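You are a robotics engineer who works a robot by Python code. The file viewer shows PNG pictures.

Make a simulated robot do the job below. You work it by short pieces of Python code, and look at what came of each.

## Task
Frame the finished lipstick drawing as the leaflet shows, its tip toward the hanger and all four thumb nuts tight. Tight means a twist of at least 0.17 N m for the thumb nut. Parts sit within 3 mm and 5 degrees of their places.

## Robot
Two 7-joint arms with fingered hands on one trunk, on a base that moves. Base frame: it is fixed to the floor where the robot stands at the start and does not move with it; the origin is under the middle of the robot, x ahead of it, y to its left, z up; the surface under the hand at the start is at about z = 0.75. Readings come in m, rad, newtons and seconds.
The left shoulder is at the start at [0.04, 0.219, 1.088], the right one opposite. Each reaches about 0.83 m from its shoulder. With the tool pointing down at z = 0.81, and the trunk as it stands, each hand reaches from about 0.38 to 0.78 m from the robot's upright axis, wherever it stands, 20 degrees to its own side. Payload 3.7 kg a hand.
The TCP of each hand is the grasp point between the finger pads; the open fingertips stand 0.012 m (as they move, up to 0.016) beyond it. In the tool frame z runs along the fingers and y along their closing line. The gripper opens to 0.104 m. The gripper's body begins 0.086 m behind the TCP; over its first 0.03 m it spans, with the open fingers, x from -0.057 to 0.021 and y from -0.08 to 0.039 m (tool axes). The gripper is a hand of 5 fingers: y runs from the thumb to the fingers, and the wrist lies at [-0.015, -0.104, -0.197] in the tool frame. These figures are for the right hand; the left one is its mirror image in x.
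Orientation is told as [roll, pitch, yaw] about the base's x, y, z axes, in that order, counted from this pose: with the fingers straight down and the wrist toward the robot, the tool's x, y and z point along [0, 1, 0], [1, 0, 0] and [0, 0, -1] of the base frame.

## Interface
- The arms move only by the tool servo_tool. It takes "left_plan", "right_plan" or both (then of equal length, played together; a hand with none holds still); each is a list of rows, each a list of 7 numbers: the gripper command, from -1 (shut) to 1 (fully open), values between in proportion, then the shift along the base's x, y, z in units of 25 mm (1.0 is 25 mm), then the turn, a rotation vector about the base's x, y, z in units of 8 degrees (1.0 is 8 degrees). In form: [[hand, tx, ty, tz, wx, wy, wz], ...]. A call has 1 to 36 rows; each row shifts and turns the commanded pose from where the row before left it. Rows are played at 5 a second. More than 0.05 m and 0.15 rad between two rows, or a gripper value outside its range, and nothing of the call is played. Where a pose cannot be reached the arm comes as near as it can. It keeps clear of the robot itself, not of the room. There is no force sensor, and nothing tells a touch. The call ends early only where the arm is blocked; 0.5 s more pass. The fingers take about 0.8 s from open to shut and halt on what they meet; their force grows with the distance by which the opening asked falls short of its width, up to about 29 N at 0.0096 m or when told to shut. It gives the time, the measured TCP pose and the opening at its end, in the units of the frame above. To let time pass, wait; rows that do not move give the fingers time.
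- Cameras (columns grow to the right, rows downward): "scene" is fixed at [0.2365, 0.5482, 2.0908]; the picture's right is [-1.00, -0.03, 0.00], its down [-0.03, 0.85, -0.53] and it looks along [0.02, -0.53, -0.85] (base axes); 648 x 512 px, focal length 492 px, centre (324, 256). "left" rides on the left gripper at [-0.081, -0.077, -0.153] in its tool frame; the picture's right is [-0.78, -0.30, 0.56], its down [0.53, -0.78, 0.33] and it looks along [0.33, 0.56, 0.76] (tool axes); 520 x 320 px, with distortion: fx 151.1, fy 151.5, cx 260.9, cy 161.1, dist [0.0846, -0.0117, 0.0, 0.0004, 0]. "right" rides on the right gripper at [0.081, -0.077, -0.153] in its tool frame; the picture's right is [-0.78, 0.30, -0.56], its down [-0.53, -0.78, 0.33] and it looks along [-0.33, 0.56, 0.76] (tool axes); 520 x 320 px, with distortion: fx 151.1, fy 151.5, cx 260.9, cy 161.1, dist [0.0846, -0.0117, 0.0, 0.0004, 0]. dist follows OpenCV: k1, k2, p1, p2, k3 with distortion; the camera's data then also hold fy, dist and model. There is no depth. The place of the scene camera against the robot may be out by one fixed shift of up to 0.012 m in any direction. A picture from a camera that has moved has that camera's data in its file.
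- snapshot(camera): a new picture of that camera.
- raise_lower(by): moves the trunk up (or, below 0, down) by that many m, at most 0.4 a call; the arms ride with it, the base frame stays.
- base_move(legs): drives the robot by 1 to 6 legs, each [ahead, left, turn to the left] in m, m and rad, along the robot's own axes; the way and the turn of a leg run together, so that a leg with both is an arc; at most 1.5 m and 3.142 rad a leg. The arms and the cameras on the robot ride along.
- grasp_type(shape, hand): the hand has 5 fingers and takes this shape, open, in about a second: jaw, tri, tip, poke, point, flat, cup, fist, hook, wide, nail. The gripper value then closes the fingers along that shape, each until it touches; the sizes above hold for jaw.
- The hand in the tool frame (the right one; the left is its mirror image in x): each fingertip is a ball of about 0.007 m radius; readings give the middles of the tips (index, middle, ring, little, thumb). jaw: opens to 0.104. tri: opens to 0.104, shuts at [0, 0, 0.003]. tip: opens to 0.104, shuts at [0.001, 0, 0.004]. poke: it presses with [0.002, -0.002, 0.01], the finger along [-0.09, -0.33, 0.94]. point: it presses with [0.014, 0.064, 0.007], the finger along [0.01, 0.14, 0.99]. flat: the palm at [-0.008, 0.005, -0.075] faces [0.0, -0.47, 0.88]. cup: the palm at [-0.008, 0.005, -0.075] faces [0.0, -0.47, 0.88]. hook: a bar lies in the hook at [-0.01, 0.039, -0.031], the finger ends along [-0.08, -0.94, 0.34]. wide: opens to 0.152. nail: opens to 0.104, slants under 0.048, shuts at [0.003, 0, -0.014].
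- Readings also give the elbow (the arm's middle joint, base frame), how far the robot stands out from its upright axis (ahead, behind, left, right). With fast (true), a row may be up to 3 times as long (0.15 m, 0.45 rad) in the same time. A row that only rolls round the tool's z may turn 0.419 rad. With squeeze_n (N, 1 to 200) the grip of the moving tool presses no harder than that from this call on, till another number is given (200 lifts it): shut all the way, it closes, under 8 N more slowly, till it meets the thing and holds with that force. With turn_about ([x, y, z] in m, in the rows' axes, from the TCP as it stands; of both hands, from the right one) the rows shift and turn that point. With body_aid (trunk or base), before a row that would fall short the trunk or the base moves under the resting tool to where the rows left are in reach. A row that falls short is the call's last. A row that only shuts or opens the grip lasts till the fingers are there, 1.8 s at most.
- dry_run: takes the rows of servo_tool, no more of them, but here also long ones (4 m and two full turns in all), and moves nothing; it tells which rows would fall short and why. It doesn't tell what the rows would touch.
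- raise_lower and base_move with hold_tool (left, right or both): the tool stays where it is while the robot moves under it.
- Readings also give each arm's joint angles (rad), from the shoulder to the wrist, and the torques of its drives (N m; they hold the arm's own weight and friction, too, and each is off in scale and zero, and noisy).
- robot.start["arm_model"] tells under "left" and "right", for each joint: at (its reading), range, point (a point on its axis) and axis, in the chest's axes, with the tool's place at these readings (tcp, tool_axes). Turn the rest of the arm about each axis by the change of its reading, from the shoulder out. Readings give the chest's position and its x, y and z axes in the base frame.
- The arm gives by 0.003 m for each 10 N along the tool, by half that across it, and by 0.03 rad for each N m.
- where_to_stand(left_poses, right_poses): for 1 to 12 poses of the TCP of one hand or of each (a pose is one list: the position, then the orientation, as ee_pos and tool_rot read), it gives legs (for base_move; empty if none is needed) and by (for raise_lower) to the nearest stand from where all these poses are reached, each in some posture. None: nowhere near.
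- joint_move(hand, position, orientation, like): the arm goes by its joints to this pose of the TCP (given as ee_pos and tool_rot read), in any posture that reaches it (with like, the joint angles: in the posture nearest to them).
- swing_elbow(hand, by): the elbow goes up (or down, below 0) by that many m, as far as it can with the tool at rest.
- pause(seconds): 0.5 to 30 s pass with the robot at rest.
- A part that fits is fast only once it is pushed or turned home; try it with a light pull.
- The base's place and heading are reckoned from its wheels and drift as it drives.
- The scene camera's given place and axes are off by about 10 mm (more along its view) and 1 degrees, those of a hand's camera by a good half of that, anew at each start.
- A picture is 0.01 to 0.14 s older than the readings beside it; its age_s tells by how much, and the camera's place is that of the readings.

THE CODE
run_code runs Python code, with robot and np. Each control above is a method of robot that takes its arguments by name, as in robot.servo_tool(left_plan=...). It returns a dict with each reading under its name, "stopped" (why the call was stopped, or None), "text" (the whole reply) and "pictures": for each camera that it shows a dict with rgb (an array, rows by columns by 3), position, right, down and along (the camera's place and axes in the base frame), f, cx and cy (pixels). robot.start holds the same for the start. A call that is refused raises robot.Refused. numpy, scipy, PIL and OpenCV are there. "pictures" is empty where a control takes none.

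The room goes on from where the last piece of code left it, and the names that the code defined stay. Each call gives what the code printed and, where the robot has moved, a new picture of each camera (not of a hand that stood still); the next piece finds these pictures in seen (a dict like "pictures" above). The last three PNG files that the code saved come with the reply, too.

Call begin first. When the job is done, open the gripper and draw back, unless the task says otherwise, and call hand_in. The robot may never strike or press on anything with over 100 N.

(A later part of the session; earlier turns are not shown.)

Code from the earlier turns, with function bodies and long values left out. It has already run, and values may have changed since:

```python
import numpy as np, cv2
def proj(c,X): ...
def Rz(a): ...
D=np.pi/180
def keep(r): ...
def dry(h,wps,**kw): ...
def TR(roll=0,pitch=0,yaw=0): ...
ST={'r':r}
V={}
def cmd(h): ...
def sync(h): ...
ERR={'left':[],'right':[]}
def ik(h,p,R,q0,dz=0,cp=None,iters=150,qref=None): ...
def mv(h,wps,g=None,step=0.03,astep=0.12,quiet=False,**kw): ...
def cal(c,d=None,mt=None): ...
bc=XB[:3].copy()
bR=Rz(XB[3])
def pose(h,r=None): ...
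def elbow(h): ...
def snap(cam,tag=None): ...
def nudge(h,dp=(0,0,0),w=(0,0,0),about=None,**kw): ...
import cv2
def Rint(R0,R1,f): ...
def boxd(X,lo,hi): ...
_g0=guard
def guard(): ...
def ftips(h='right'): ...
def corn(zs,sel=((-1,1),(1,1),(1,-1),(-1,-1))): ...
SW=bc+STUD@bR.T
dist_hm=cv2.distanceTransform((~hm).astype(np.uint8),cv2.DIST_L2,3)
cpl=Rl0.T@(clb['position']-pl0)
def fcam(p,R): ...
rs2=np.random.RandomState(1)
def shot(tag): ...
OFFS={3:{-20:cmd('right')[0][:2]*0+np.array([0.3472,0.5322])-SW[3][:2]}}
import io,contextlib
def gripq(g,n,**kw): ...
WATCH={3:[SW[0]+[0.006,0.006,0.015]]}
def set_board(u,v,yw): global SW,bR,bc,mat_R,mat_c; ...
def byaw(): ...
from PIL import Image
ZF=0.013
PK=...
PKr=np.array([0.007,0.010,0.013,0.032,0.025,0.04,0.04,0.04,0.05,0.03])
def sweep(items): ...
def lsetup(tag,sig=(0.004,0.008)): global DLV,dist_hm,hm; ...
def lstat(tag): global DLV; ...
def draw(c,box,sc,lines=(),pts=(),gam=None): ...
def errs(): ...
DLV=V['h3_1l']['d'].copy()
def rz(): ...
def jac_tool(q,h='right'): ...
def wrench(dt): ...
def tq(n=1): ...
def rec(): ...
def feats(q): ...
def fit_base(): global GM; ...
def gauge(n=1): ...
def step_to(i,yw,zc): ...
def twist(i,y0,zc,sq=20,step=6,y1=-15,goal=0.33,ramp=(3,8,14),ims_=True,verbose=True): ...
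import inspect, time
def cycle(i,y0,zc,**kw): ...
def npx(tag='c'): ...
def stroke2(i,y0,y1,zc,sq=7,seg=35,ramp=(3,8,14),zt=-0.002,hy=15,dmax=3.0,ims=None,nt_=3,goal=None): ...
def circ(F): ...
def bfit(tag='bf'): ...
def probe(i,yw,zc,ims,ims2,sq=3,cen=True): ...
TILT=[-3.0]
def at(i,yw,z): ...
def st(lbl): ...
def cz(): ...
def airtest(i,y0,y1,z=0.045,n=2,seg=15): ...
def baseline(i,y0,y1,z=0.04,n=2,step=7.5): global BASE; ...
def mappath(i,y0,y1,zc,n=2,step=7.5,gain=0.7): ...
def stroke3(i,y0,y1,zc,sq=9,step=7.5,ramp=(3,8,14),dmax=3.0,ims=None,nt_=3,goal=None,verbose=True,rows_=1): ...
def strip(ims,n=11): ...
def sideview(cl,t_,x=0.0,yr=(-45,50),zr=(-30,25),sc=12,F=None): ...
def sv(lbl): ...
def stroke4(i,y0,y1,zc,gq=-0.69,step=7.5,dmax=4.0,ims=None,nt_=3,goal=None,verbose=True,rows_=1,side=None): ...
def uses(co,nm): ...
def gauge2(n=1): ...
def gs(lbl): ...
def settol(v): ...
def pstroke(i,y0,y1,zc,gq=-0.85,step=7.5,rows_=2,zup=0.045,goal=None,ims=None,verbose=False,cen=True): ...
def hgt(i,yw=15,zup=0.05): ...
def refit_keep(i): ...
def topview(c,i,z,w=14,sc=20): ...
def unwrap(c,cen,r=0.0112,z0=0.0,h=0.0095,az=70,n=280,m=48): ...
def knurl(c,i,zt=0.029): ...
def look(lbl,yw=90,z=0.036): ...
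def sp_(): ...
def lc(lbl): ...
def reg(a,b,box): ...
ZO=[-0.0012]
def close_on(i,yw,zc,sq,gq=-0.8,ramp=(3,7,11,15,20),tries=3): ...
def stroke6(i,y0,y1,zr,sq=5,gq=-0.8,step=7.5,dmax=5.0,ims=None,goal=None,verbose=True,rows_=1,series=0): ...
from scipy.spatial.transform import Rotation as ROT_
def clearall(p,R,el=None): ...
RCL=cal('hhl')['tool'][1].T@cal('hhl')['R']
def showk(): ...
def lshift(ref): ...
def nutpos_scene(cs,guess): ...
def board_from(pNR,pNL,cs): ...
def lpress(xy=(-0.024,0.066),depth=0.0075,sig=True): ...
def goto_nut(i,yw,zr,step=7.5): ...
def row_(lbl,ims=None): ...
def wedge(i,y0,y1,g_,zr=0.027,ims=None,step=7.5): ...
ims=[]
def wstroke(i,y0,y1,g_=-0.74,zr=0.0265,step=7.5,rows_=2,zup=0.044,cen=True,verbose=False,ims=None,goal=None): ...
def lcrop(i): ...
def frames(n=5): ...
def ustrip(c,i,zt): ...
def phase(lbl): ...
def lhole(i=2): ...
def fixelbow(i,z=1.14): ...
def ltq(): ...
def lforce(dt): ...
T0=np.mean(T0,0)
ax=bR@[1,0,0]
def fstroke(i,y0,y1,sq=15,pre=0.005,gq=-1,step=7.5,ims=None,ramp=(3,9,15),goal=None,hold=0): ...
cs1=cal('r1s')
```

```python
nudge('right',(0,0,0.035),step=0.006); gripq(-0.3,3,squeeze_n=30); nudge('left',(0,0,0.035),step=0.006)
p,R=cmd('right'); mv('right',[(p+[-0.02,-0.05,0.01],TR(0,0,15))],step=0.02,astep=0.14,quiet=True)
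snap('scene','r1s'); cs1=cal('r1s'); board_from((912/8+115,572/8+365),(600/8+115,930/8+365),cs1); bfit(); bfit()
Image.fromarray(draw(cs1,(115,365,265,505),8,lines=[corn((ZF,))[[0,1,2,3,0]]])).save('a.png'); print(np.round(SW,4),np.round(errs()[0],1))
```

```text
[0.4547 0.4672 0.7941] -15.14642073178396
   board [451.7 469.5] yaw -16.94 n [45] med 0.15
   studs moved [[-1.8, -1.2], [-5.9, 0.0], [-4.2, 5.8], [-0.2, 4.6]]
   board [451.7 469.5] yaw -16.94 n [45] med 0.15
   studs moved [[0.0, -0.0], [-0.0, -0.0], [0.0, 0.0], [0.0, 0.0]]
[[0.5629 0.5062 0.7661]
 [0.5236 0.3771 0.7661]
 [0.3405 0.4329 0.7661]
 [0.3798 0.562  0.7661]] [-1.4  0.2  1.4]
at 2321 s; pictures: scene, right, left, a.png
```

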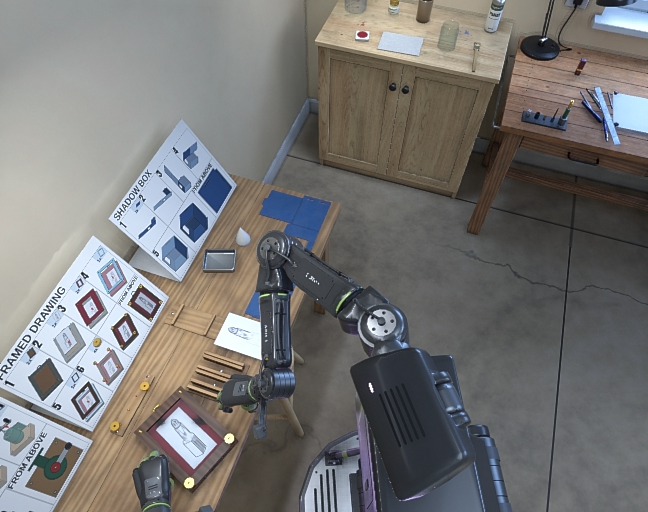

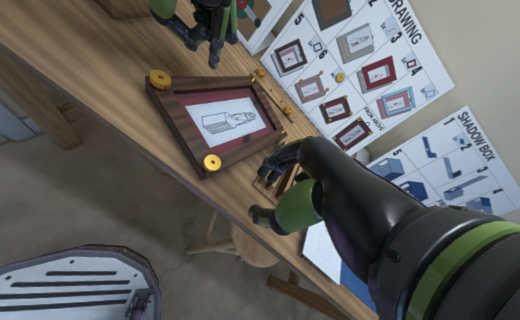

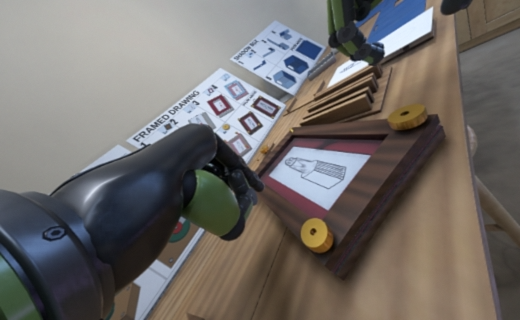

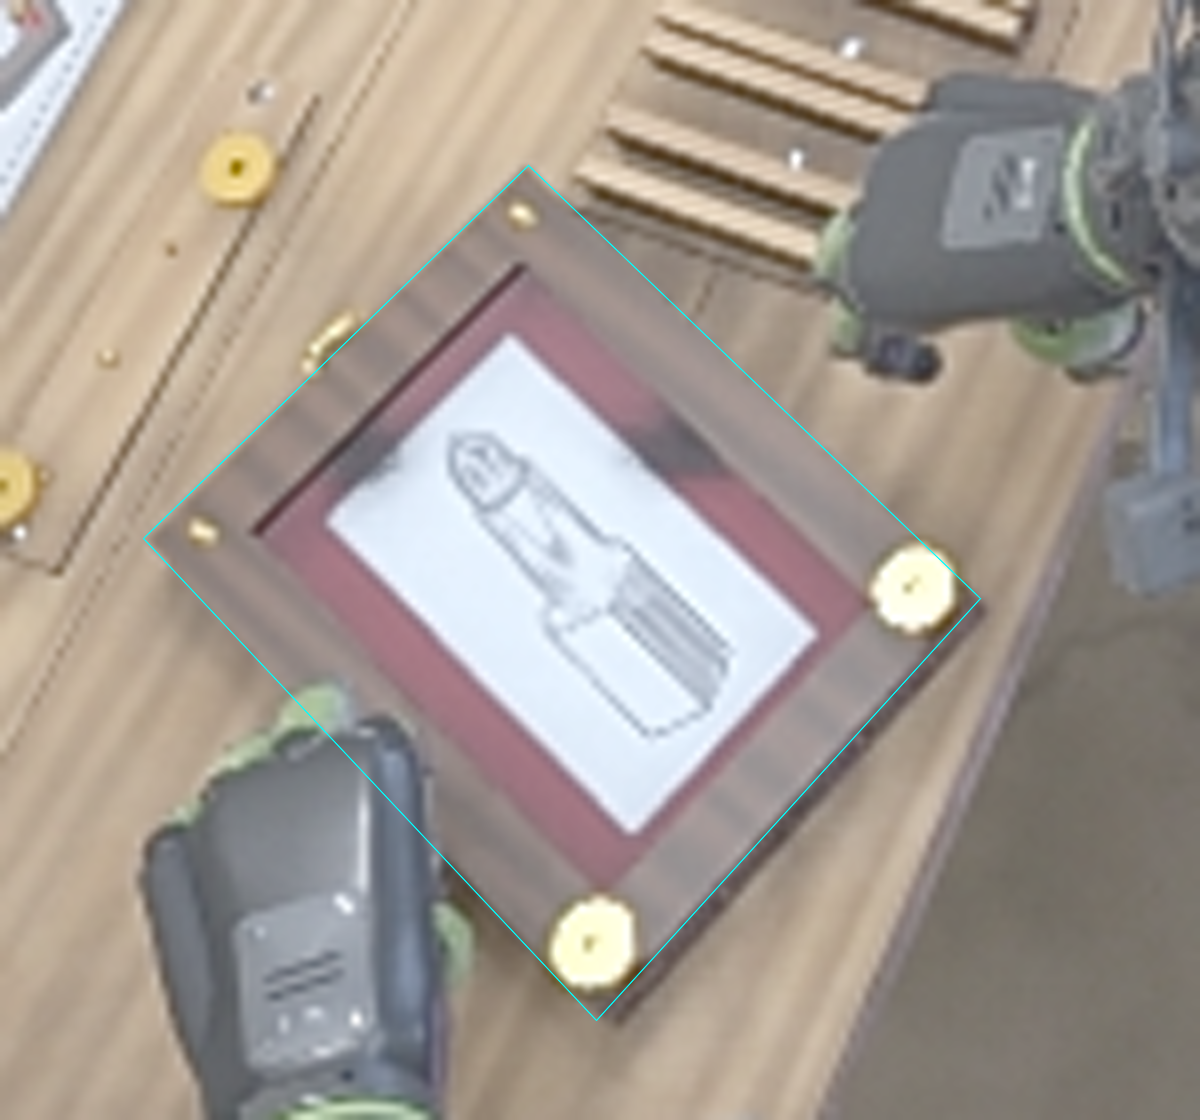

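```python
with contextlib.redirect_stdout(io.StringIO()): lsetup('l0',sig=(0.006,0.01))
tipw=lstat('l1'); pL,RL_=cmd('left'); LOFF=pL-tipw
def ltip(X,step=0.008): return mv('left',[(np.array(X)+LOFF,cmd('left')[1])],step=step,quiet=True)
A_=bc+bR@[-0.072,0.082+0.013,0.045]; B_=bc+bR@[-0.072,0.082+0.013,0.004]; C_=bc+bR@[-0.072,0.082-0.024,0.004]
for X in (A_,B_,C_):
    Xs=X+LOFF+PK@RL_.T; print(np.round(X,3),'nut clear %.3f'%(boxd(Xs-SW[3],(-0.011,-0.011,0),(0.011,0.011,0.03))-PKr).min(),'sharp %.3f'%(boxd(Xs,(0.405,0.675,0.7),(0.535,0.83,0.885))-PKr).min(),'table %.3f'%(Xs[:,2]-PKr-0.752).min())
print(dry('left',[(A_+LOFF,RL_),(B_+LOFF,RL_),(C_+LOFF,RL_)])[:200])
```

```text
l1 cmd z 813.4 err [4.9 5.  9.9] tip on board [-24.6  66.8  52.9] tip in tool [-3.   0.7  2.3] tq [13.6 -0.4  7.3  3.9  0.2  0.3  0.2]
[0.411 0.581 0.811] nut clear 0.009 sharp 0.011 table 0.043
[0.411 0.581 0.77 ] nut clear 0.001 sharp 0.010 table 0.002
[0.4   0.546 0.77 ] nut clear -0.005 sharp 0.038 table 0.002
every row is in reach
left fingertips at the last pose, as now bent (base frame): [[0.572, 0.36, 0.771], [0.572, 0.39, 0.814], [0.584, 0.401, 0.82], [0.594, 0.41, 0.825], [0.559, 0.381, 0.808]]
at 2321 s; pictures: scene, a.png
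```

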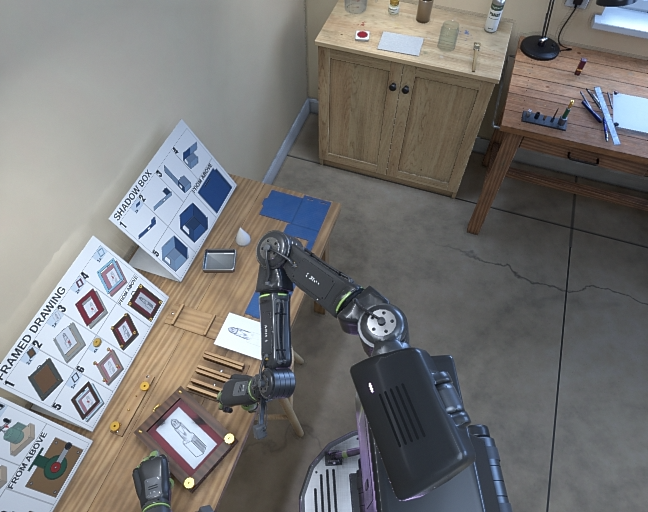

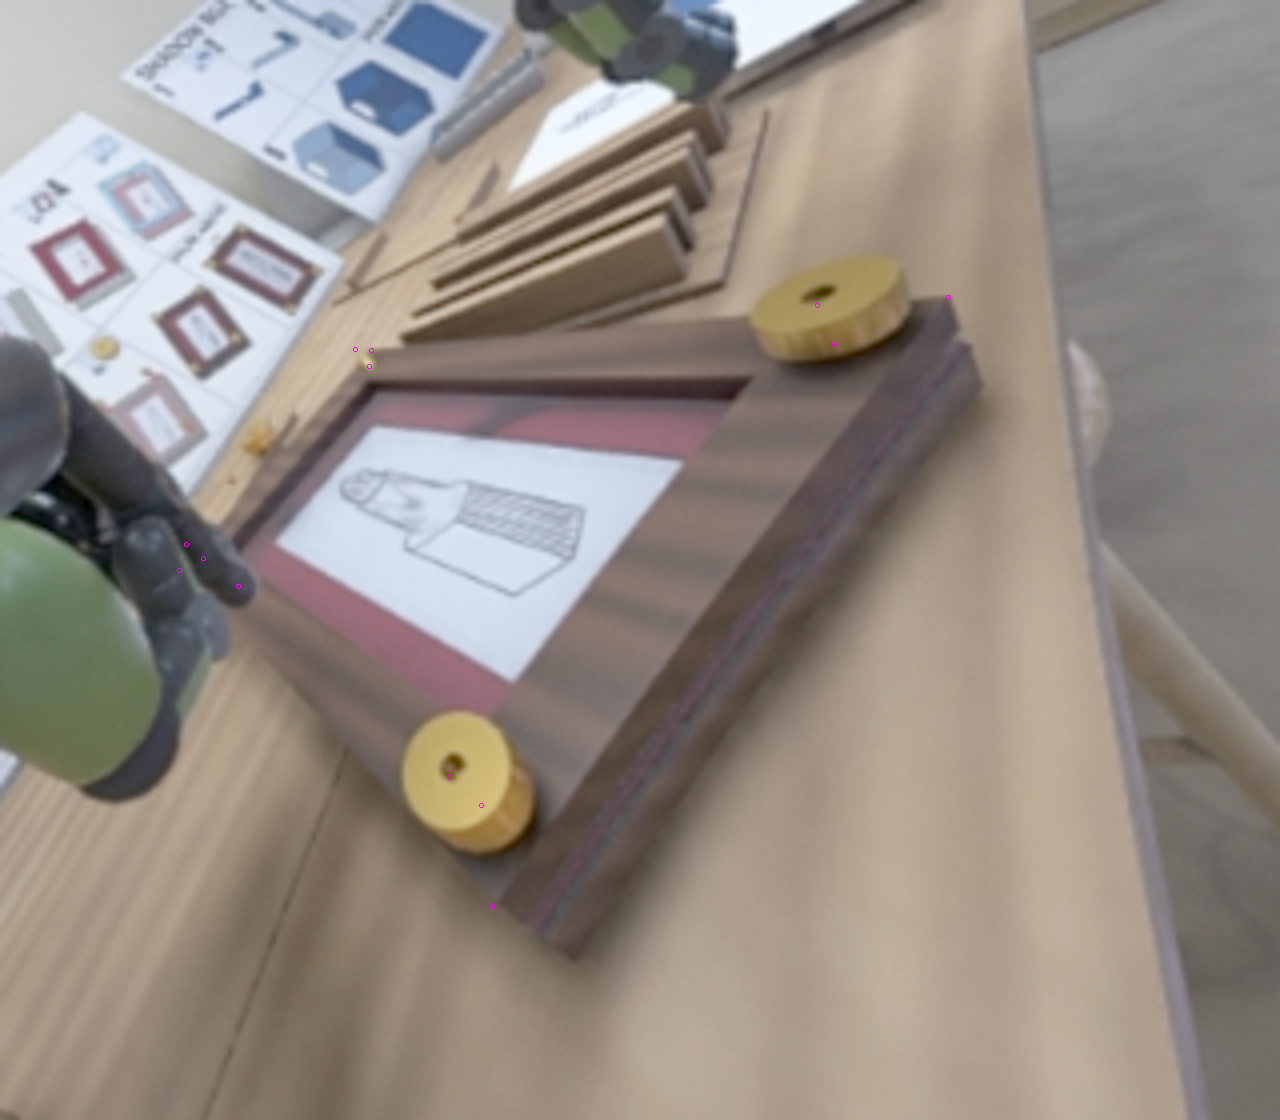

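```python
sync('left'); pL,RL_=cmd('left'); LOFF=pL-tipw
A_=bc+bR@[-0.093,0.082+0.014,0.05]; B_=bc+bR@[-0.093,0.082+0.014,0.004]; C_=bc+bR@[-0.090,0.082-0.008,0.004]; D_=bc+bR@[-0.087,0.082-0.024,0.004]
for X in (A_,B_):
    Xs=X+LOFF+PK@RL_.T; print(np.round(X,3),'nut clear %.3f'%(boxd(Xs-SW[3],(-0.011,-0.011,0),(0.011,0.011,0.03))-PKr).min(),'sharp %.3f'%(boxd(Xs,(0.405,0.675,0.7),(0.535,0.83,0.885))-PKr).min(),'table %.3f'%(Xs[:,2]-PKr-0.752).min())
def track(dxy,pivot,pt):
    """guess the board's place after point pt was shifted by dxy about pivot"""
    a=(pt-pivot)[:2]; b=a+dxy; dy=np.arctan2(a[0]*b[1]-a[1]*b[0],a@b); cen_=np.r_[pt[:2]+dxy,0]+Rz(dy)@(bc-pt); set_board(cen_[0],cen_[1],byaw()+dy); bfit(); bfit()
ltip(A_,0.012); ltip(B_,0.006); t_=lstat('l2'); d_=(C_-B_)[:2]; n_=(bR@[0,-1,0])[:2]
ltip(C_,0.004); track(n_*0.015,(SW[0]+SW[1])/2,SW[3]); print(np.round(elbow('left'),3))
```

```text
[0.391 0.588 0.816] nut clear 0.019 sharp 0.014 table 0.058
[0.391 0.588 0.77 ] nut clear 0.006 sharp 0.013 table 0.012
l2 cmd z 774.4 err [ 2.4 -0.5 -0.9] tip on board [-89.3  95.7   3.3] tip in tool [-3.   0.7  2.3] tq [12.5  0.8  6.7  4.9  0.2  0.2  0.2]
   board [450.3 466.9] yaw -15.36 n [46] med 0.16
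   studs moved [[-1.6, 1.6], [-7.3, 3.0], [-5.2, 11.2], [0.5, 9.7]]
   board [450.3 466.9] yaw -15.35 n [46] med 0.17
   studs moved [[-0.0, 0.0], [0.0, 0.0], [0.0, -0.0], [-0.0, -0.0]]
[-0.002  0.784  0.995]
at 2327 s; pictures: scene, left, a.png
```

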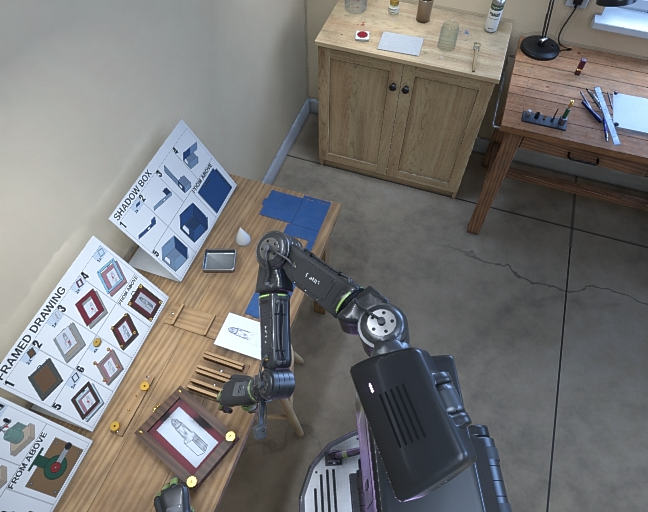

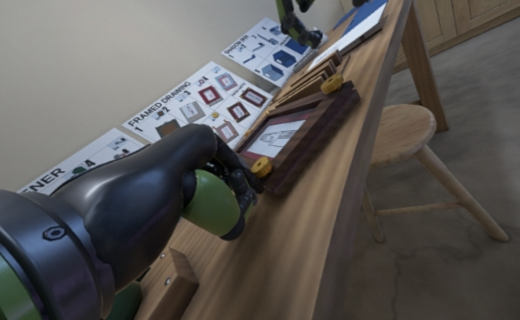

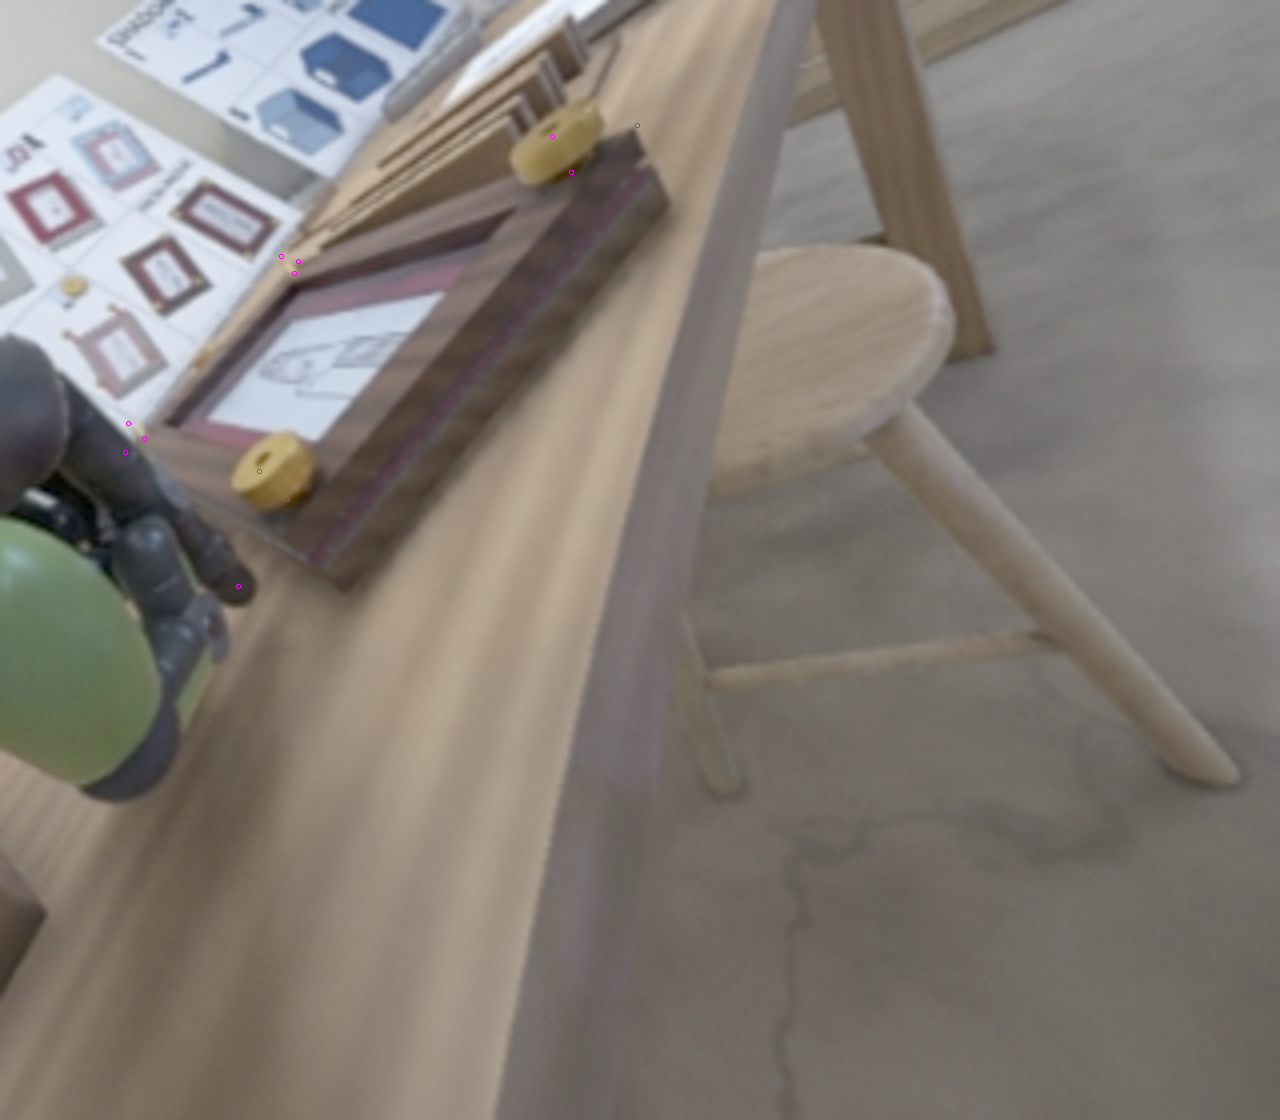

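```python
print(np.round(ftips('left')[0]*1000,1),np.round((pose('left')[0]-cmd('left')[0])*1000,1))
for k in range(2):
    n_=(bR@[0.1,-1,0]); nudge('left',n_*0.013,step=0.004); track(n_[:2]*0.011,(SW[0]+SW[1])/2,SW[3]); print(np.round(ftips('left')[0]*1000,1),np.round((pose('left')[0]-cmd('left')[0])*1000,1))
print(np.round(SW,4))
```

```text
[-2.6 -1.2  1.3] [0.3 2.1 0.7]
   board [448.1 459.1] yaw -10.61 n [46] med 0.19
   studs moved [[-6.4, 2.6], [-2.1, 1.8], [-3.3, -4.3], [-7.6, -3.4]]
   board [448.1 459.1] yaw -10.62 n [46] med 0.18
   studs moved [[0.0, -0.0], [-0.0, -0.0], [-0.0, 0.0], [0.0, 0.0]]
[-3.3 -1.   3.3] [ 1.7  2.3 -0.6]
   board [445.6 451.2] yaw -5.92 n [46] med 0.15
   studs moved [[-7.5, 2.2], [-3.2, 1.7], [-4.0, -4.3], [-8.2, -3.8]]
   board [445.6 451.2] yaw -5.92 n [46] med 0.16
   studs moved [[-0.0, 0.0], [0.0, 0.0], [0.0, 0.0], [-0.0, 0.0]]
[-2.4  2.1  3.8] [ 0.6  3.4 -1.2]
[[0.5477 0.5085 0.7661]
 [0.5338 0.3742 0.7661]
 [0.3434 0.394  0.7661]
 [0.3574 0.5282 0.7661]]
at 2330 s; pictures: scene, left
```

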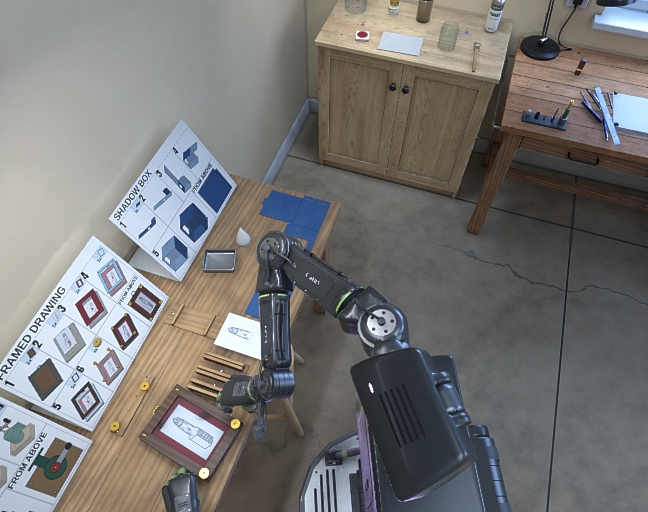

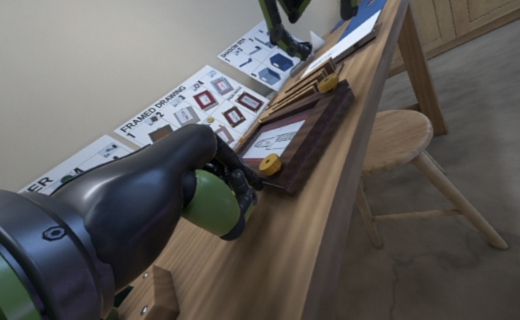

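```python
nudge('left',bR@[0,0.008,0],step=0.004); nudge('left',(0,0,0.045),step=0.008); ltip(bc+bR@[-0.024,0.066,0.045],0.012); lpress(depth=0.009); bfit(); WATCH[2]=[SW[3]+[0,0,0.028]]
TILT[0]=-1.0; OFFS[2]={k:np.array([0.002,-0.002]) for k in np.arange(-15,60.1,7.5)}; ZO[0]=0.001
mv('right',[at(2,15,0.06)],step=0.012,quiet=True); fixelbow(2); zc=goto_nut(2,52.5,0.0275); print('ZO',ZO,OFFS[2][52.5])
def grow(lbl,n=3):
    w=gauge2(n); n1,a1=npx(); F=ftips()*1000; print('  %-9s'%lbl,'nut',np.round(n1,1),'open %.1f read %.1f'%(1000*ST['r']['right_opening'],rz()*1000),'F',np.round(w[:3],1),'Mz %.2f'%w[5],np.round(F[[0,1,4]],1).tolist(),'err',np.round(errs()[0],1),lshift('refl')[0][0]); return w
mv('right',[at(2,52.5,0.044)],step=0.005,quiet=True); gripq(-0.5,2,squeeze_n=30); keep(robot.pause(seconds=0.6)); mv('right',[at(2,52.5,zc)],step=0.004,quiet=True); shot('ref'); grow('start'); Ry=cmd('right')[1]; yv=np.r_[Ry[:2,1],0]; ims=[]; tot=0
for k in range(6):
    nudge('right',yv*0.002,step=0.002); tot+=0.002; w=grow('+%d'%(tot*1000)); ims.append(draw(cal('c'),(238,160,292,220),4))
    if w[1]>6.5 or np.linalg.norm(lshift('refl')[0][0])>2.5: break
strip(ims,6)
```

```text
l1 cmd z 815.4 err [ 1.8  0.2 -2.7] tip on board [-22.9  67.3  40.1] tip in tool [-2.1 -2.   3.4] tq [13.6  0.   6.7  5.   0.   0.6  0.2]
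[ -1.3  -1.2 -20.1]
l2 cmd z 798.3 err [ 0.2  1.2 -1.6] tip on board [-22.7  67.1  24.8] tip in tool [-2.1 -2.   3.4] tq [13.6 -0.3  6.8  4.9  0.1  0.5  0.2]
l4 cmd z 783.6 err [2.1 1.5 4.5] tip on board [-22.4  63.9  17.3] tip in tool [-2.8  0.5  3. ] tq [ 9.5 -0.7  2.8  1.7 -0.4  0.2 -0. ]
   board [445.5 451.1] yaw -5.77 n [41] med 0.2
   studs moved [[-0.2, 0.2], [0.1, 0.1], [0.1, -0.4], [-0.3, -0.3]]
   elbow [0.365 0.111 1.142] err [-0.6  0.3  0.8] [ 1.45  0.74 -2.1   2.26  0.44 -1.43  2.03] 1179.3
ZO [np.float64(0.0013114282713735706)] [-0.0004 -0.0069]
  start     nut [1.3 3.4] open 26.6 read 27.8 F [ 0.4 -1.2 -0.5] Mz 0.05 [[7.7, 21.4, 3.7], [-9.2, 20.3, 4.5], [1.0, -20.7, 3.0]] err [-2.   0.7  1.3] [-0.0, -0.0]
Traceback (most recent call last):
  File "code60", line 6, in nudge
    return mv(h,[(p+a-Q@a+np.array(dp),Q@R)],**kw)
  File "code123", line 11, in play
    guard(); return _play0(h,rows,**kw)
    ~~~~~^^
  File "code154", line 16, in guard
    _g0()
    ~~~^^
  File "code123", line 8, in guard
    assert globals()[k] is v, 'global %s was overwritten'%k
           ^^^^^^^^^^^^^^^^^
AssertionError: global Ry was overwritten
at 2352 s; pictures: scene, right, left, a.png
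```

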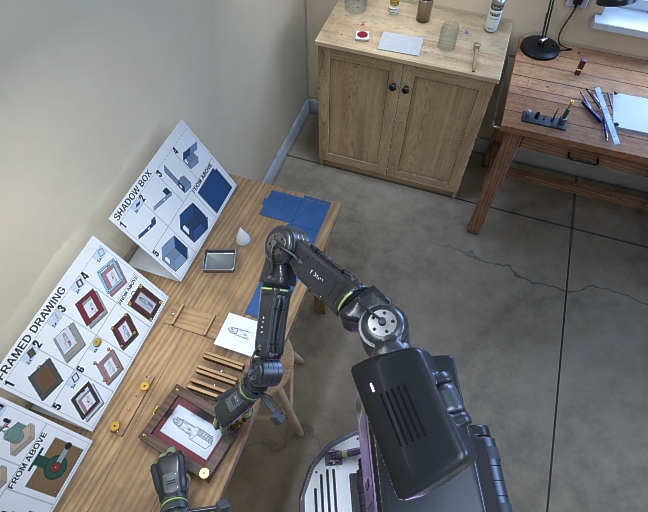

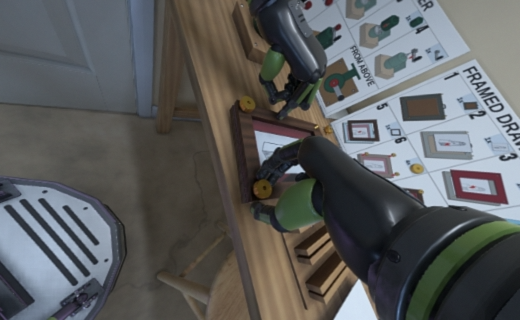

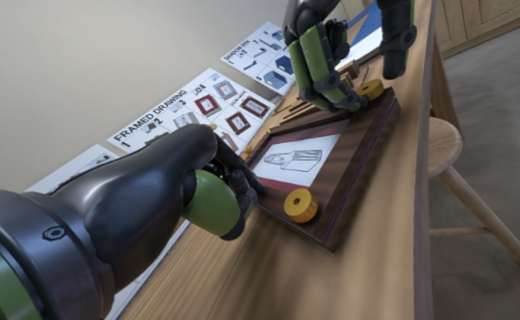

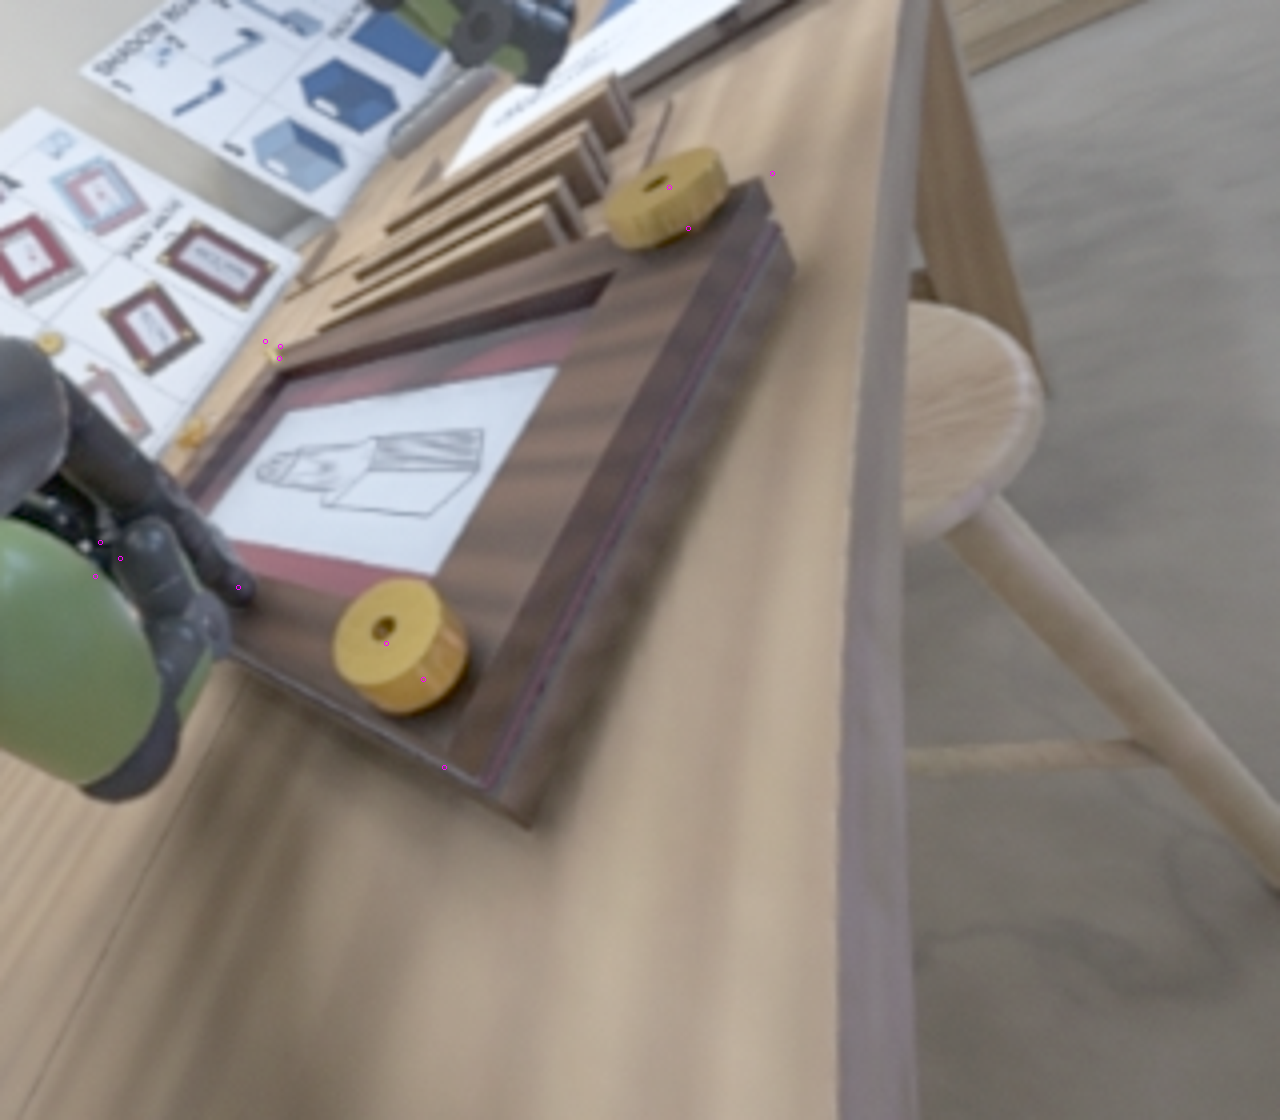

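```python
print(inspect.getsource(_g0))
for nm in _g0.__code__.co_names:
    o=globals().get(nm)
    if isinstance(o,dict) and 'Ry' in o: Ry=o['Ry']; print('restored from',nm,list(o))
guard(); tot=0
for k in range(6):
    nudge('right',yv*0.002,step=0.002); tot+=0.002; w=grow('+%d'%(tot*1000)); ims.append(draw(cal('c'),(238,160,292,220),4))
    if w[1]>6.5 or np.linalg.norm(lshift('refl')[0][0])>2.5: break
strip(ims,6)
```

```text
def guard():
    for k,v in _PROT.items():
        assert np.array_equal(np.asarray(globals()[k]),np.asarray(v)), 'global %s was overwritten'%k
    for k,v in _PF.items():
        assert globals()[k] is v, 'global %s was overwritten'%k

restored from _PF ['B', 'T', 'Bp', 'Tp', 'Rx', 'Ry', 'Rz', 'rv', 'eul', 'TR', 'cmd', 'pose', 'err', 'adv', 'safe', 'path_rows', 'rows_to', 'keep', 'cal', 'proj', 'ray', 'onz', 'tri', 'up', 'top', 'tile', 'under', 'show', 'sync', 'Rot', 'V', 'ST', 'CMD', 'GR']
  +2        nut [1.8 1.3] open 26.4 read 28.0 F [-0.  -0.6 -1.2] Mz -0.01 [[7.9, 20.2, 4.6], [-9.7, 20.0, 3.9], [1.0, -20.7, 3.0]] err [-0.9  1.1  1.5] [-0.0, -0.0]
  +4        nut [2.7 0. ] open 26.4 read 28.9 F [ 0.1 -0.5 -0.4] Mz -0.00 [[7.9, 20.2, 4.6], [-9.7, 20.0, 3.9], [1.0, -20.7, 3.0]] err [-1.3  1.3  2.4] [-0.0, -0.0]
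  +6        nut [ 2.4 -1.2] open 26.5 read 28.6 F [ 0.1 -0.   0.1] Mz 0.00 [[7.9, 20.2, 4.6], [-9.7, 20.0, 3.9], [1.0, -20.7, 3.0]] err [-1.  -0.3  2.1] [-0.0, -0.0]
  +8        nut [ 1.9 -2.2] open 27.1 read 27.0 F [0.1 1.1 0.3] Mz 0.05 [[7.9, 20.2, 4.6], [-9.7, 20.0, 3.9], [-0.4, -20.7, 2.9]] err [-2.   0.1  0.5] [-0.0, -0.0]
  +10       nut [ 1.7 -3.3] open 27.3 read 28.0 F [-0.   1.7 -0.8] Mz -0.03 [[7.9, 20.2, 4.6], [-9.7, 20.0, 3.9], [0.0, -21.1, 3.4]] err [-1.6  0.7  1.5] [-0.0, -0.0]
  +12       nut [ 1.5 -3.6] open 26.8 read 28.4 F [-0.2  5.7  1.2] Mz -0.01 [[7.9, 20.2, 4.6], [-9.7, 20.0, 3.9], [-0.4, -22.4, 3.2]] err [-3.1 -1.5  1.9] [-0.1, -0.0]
at 2361 s; pictures: scene, right, a.png
```

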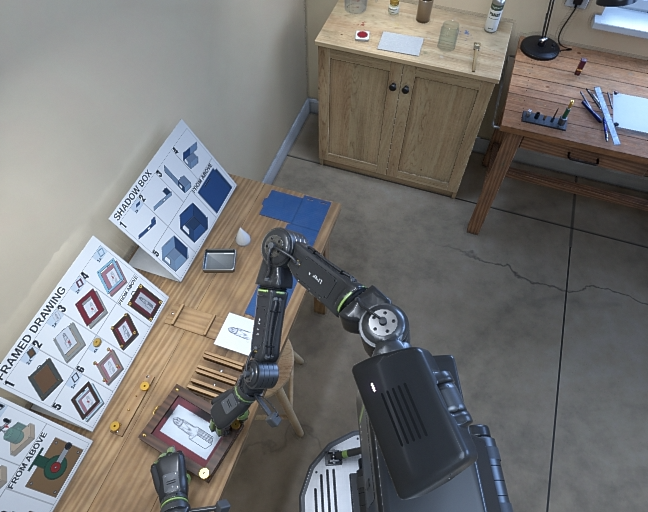

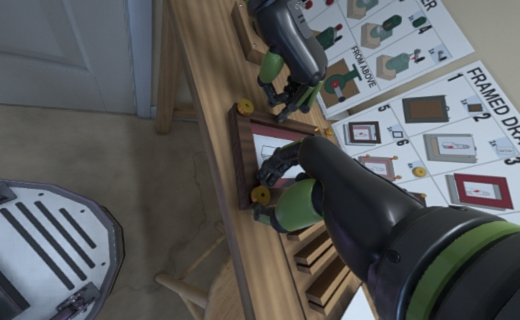

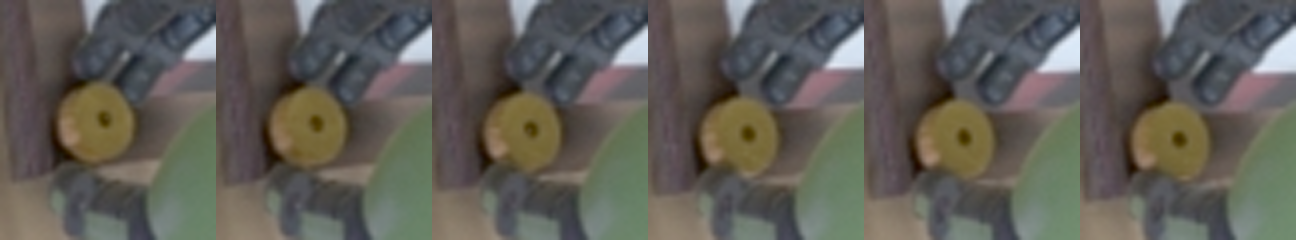

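```python
nudge('right',yv*0.001,step=0.002); grow('+13')
for dz in (0.002,0.002,-0.002,-0.002,-0.002,0.002,0.002,-0.002):
    nudge('right',(0,0,dz),step=0.002); grow('z%+.0f'%(dz*1000),n=3); print('            t',np.round(tq(3),2))
```

```text
+13       nut [ 1.9 -3.3] open 27.2 read 26.9 F [ 0.3  6.7 -1. ] Mz 0.04 [[7.9, 20.2, 4.6], [-9.7, 20.0, 3.9], [-0.4, -22.4, 3.2]] err [-4.6 -1.1  0.4] [-0.1, -0.0]
  z+2       nut [ 2.2 -3.4] open 26.0 read 28.1 F [-0.3  8.4 -1.1] Mz -0.01 [[7.9, 20.2, 4.6], [-9.7, 20.0, 3.9], [0.4, -21.3, 2.9]] err [-3.8 -0.8 -0.4] [-0.1, -0.0]
            t [14.17  0.66  8.1   0.28 -1.92  0.45  0.11]
  z+2       nut [ 2.6 -2.7] open 25.7 read 29.2 F [-0.6  8.1 -2.9] Mz 0.03 [[7.9, 20.2, 4.6], [-9.7, 20.0, 3.9], [0.4, -21.3, 2.9]] err [-4.4 -1.6 -1.3] [-0.0, 0.2]
            t [15.02  1.06  8.15  0.64 -1.91  0.46  0.11]
  z-2       nut [ 2.6 -3.5] open 26.0 read 28.3 F [-0.3  6.9 -3. ] Mz -0.01 [[7.9, 20.2, 4.6], [-9.7, 20.0, 3.9], [0.4, -21.3, 2.9]] err [-4.2  0.6 -0.2] [-2.3, 0.9]
            t [14.9   0.73  8.02  0.78 -1.82  0.41  0.07]
  z-2       nut [ 1.6 -3. ] open 25.5 read 27.3 F [-0.4  8.5  1. ] Mz -0.03 [[7.9, 20.2, 4.6], [-9.7, 20.0, 3.9], [0.4, -21.3, 2.9]] err [-3.6 -1.6  0.8] [-2.4, 0.5]
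            t [13.95  0.58  7.32 -0.06 -1.71  0.39  0.1 ]
  z-2       nut [ 0.4 -2. ] open 27.3 read 26.1 F [0.2 9.3 3.3] Mz 0.04 [[8.8, 19.1, 3.5], [-9.7, 20.0, 3.9], [0.4, -21.3, 2.9]] err [-3.6 -0.6  1.6] [-2.3, 0.3]
            t [12.98  0.42  6.93  0.22 -1.53  0.43  0.09]
  z+2       nut [ 0.6 -1.4] open 28.1 read 27.2 F [ 0.5  7.1 -0.1] Mz -0.03 [[8.2, 19.8, 3.0], [-9.7, 20.0, 3.9], [0.4, -21.3, 2.9]] err [-4.   0.   0.7] [-2.0, 1.1]
            t [13.82 -0.17  7.26  0.97 -1.52  0.54  0.07]
  z+2       nut [ 1.3 -2.9] open 26.5 read 28.5 F [ 0.5  6.5 -1.8] Mz -0.02 [[8.2, 19.8, 3.0], [-9.7, 20.0, 3.9], [-0.7, -21.2, 3.5]] err [-4.6  0.5 -0. ] [-3.1, -2.0]
            t [13.87  0.69  7.49  1.51 -1.54  0.61  0.13]
  z-2       nut [-0.  -1.5] open 25.2 read 25.7 F [-0.1  8.1  1. ] Mz 0.05 [[8.2, 19.8, 3.0], [-9.7, 20.0, 3.9], [1.5, -21.5, 2.8]] err [-4.7  0.5 -0.8] [-3.7, -3.7]
            t [12.74  1.05  6.26  0.5  -1.45 -0.02  0.01]
at 2384 s; pictures: scene
```

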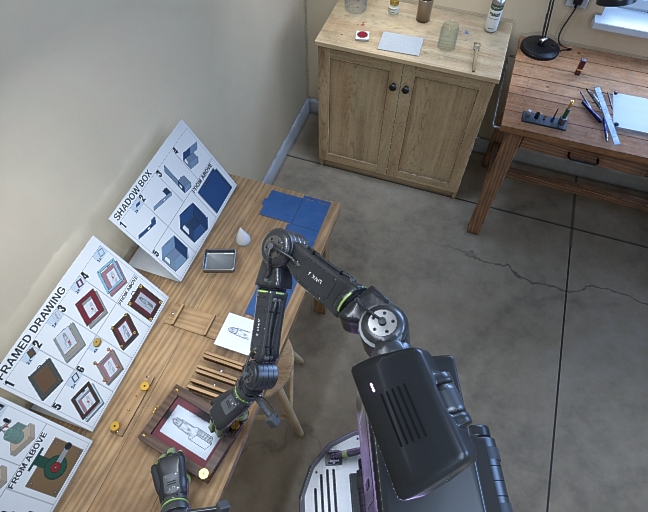

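```python
nudge('right',-yv*0.009,step=0.003); nudge('right',(0,0,0.035),step=0.006,g=-0.3); p,R=cmd('right'); mv('right',[(np.array([0.36,0.27,0.86]),TR(0,0,30))],step=0.02,astep=0.14,quiet=True)
nudge('left',(0,0,0.045),step=0.006); bfit()
SP_,SR_=sweep([((0.36,0.27),(30,30),(0.86,))]); qL=np.array(ST['r']['left_joint angles']); pA,RA_=cmd('left')
cand=[]; N_=60000; RR_=RA_@ROT_.from_rotvec(rs2.normal(size=(N_,3))*0.45).as_matrix(); C_all=np.c_[rs2.uniform(0.26,0.31,N_),rs2.uniform(0.40,0.53,N_),rs2.uniform(0.781,0.79,N_)]; TT=SW[[2,3]]+[0,0,0.016]
qq=np.einsum('nki,nij->nkj',TT[None]-C_all[:,None],RR_@RCL); ok2=(qq[:,0,2]>0.03)&(abs(qq[:,0,0])<1.5*qq[:,0,2])&(abs(qq[:,0,1])<0.85*qq[:,0,2]); print(ok2.sum())
for R_,C_ in zip(RR_[ok2][:15000],C_all[ok2]):
    p_=C_-R_@cpl; d=clearall(p_,R_)
    if d<0.009: continue
    c_x=fcam(p_,R_); uv=proj(c_x,TT[0])[0]
    if not(25<uv[0]<495 and 25<uv[1]<295) or dist_hm[int(uv[1]),int(uv[0])]<20: continue
    res_=np.linalg.norm(np.diff(proj(c_x,np.array([TT[0],TT[0]+[0,0,0.001]])),axis=0)); ang=np.linalg.norm(ROT_.from_matrix(R_@RA_.T).as_rotvec()); cand.append((min(res_,3)-2.0*ang+40*d,p_,R_,res_,d,ang,uv,proj(c_x,TT[1])[0]))
cand.sort(key=lambda t:-t[0]); print(len(cand)); VP=[]
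for t in cand[:150]:
    q,ep,er,el=ik('left',t[1],t[2],qL)
    if ep<0.001 and er<0.01 and el[1]<0.87 and clearall(t[1],t[2],el)>0.009:
        VP.append((t[1],t[2],q)); print(len(VP)-1,np.round(t[1],3),'cam',np.round(t[1]+t[2]@cpl,3),'px/mm %.2f clear %.3f turn %.0f'%(t[3],t[4],t[5]/D),np.round(t[6]),np.round(t[7]),'z',np.round(t[2][:,2],2),np.round(q,2),np.round(el,2))
        if len(VP)>=8: break
```

```text
board [446.3 452.7] yaw -5.76 n [39] med 0.16
   studs moved [[0.7, 1.6], [0.8, 1.6], [0.8, 1.6], [0.7, 1.6]]
35958
440
0 [0.433 0.404 0.868] cam [0.267 0.415 0.789] px/mm 2.87 clear 0.035 turn 56 [353. 200.] [202. 558.] z [ 0.97 -0.15 -0.21] [ 0.56  0.14 -1.26  1.29  0.68  0.49 -0.8 ] [0.   0.67 0.91]
1 [0.436 0.39  0.861] cam [0.268 0.408 0.787] px/mm 2.76 clear 0.034 turn 56 [337. 208.] [234. 392.] z [ 0.96 -0.13 -0.24] [ 0.57  0.11 -1.28  1.3   0.73  0.39 -0.92] [0.01 0.66 0.91]
2 [0.429 0.486 0.872] cam [0.268 0.462 0.787] px/mm 3.40 clear 0.034 turn 63 [408.  44.] [314. 348.] z [ 0.98  0.11 -0.17] [ 0.46  0.23 -1.13  1.42  0.93  0.46 -1.23] [-0.04  0.68  0.9 ]
3 [0.436 0.437 0.864] cam [0.271 0.422 0.785] px/mm 2.93 clear 0.030 turn 58 [365. 159.] [220. 480.] z [ 0.98 -0.04 -0.2 ] [ 0.51  0.15 -1.21  1.29  0.82  0.54 -0.95] [-0.01  0.67  0.9 ]
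4 [0.428 0.459 0.868] cam [0.267 0.421 0.786] px/mm 3.38 clear 0.031 turn 61 [394. 162.] [225. 405.] z [ 0.99  0.01 -0.16] [ 0.45  0.15 -1.18  1.28  0.86  0.68 -0.92] [-0.03  0.66  0.89]
5 [0.413 0.462 0.88 ] cam [0.265 0.405 0.787] px/mm 3.61 clear 0.036 turn 68 [399. 168.] [273. 395.] z [ 0.98  0.19 -0.11] [ 0.37  0.13 -1.16  1.38  1.    0.7  -1.31] [-0.04  0.64  0.88]
6 [0.445 0.404 0.856] cam [0.275 0.419 0.786] px/mm 2.79 clear 0.028 turn 53 [341. 181.] [198. 525.] z [ 0.95 -0.15 -0.26] [ 0.59  0.12 -1.28  1.25  0.69  0.43 -0.8 ] [0.01 0.67 0.92]
7 [0.48  0.449 0.828] cam [0.3   0.455 0.79 ] px/mm 3.51 clear 0.016 turn 46 [370.  34.] [216. 548.] z [ 0.9  -0.04 -0.43] [ 0.67  0.12 -1.26  1.18  0.85  0.24 -0.87] [0.03 0.68 0.93]
at 2391 s; pictures: scene, right, left
```

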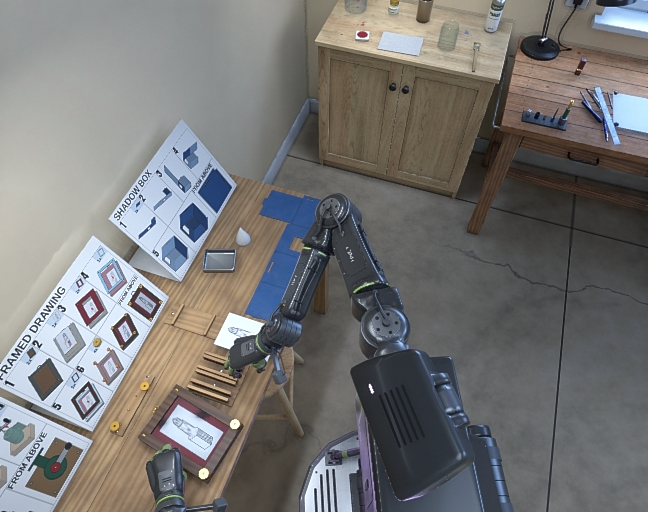

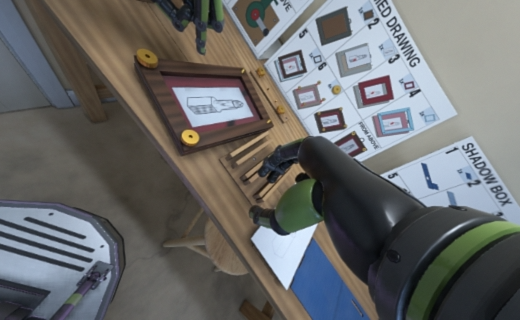

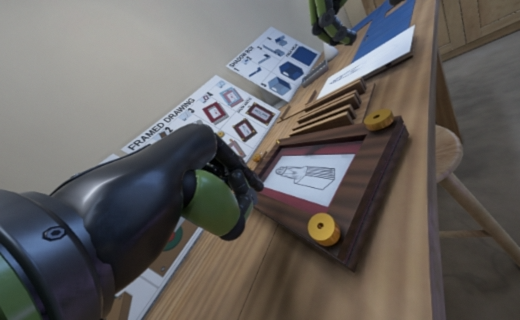

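```python
pV,RV_,qV=VP[3]; W1=(np.array([0.425,0.50,0.89]),pA_R:=Rint(RA_,RV_,0.5)); W2=(pV+[-0.005,0.01,0.035],RV_); W3=(pV,RV_)
prev=(pA,RA_)
for w_ in (W1,W2,W3):
    print([round(clearall(prev[0]+(w_[0]-prev[0])*s,Rint(prev[1],w_[1],s)),3) for s in np.linspace(0,1,5)]); prev=w_
print(dry('left',[W1,W2,W3])[:400])
```

```text
[np.float64(0.022), np.float64(0.037), np.float64(0.052), np.float64(0.068), np.float64(0.083)]
[np.float64(0.083), np.float64(0.083), np.float64(0.078), np.float64(0.072), np.float64(0.054)]
[np.float64(0.054), np.float64(0.05), np.float64(0.044), np.float64(0.037), np.float64(0.03)]
every row is in reach
left fingertips at the last pose, as now bent (base frame): [[0.568, 0.244, 0.863], [0.528, 0.274, 0.875], [0.528, 0.29, 0.883], [0.528, 0.302, 0.89], [0.527, 0.261, 0.866]]
at 2391 s; pictures: scene
```

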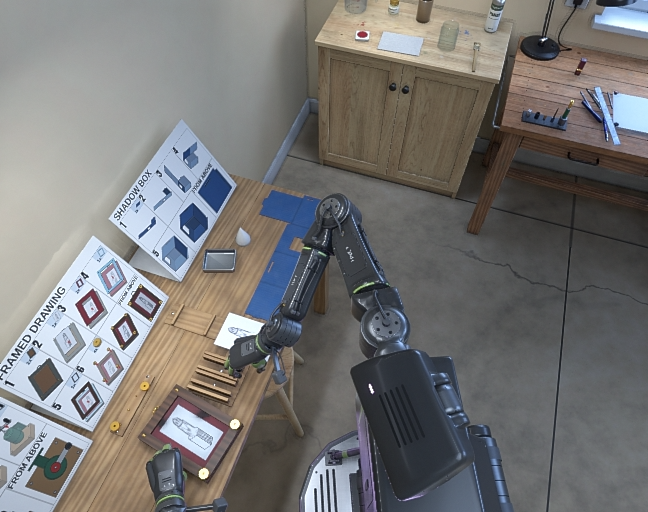

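```python
mv('left',[W1,W2],step=0.012,astep=0.07,quiet=True); print(np.round(elbow('left'),3),np.round(ST['r']['left_joint angles'],2),cz())
mv('left',[W3],step=0.006,quiet=True); snap('left','lo'); V['lo']['d']=DLV.copy(); cl=cal('lo'); print(np.round(cl['position'],4))
def elev(c,P_,w=18,z0=-4,z1=20,sc=30,gam=0.55):
    """view rectified on the upright plane through P_, facing the camera; z from the frame's top"""
    d=P_-c['position']; s=np.array([d[1],-d[0],0]); s/=np.linalg.norm(s); xx,zz=np.meshgrid(np.arange(-w*sc,w*sc)/sc,np.arange(z1*sc,z0*sc,-1)/sc)
    X=np.r_[P_[:2],bc[2]+ZF]+np.outer(xx.ravel(),s)/1000+np.outer(zz.ravel(),[0,0,0.001]); uv=proj(c,X).astype(np.float32)
    im=cv2.remap((255*(np.asarray(c['rgb'])/255.)**gam).astype(np.uint8),uv[:,0].reshape(xx.shape),uv[:,1].reshape(xx.shape),cv2.INTER_CUBIC)
    for z_ in range(z0+1,z1): y_=(z1-z_)*sc; cv2.line(im,(0,y_),(40 if z_%5==0 else 15,y_),(0,255,255),1)
    return im
Image.fromarray(elev(cl,SW[2],w=24,z0=-10,z1=22,sc=28)).save('a.png')
```

```text
[0.006 0.712 0.942] [ 0.68  0.25 -1.44  1.43  1.27  0.62 -1.22] 1182.2
[0.2734 0.4233 0.7839]
at 2396 s; pictures: scene, left, a.png
```

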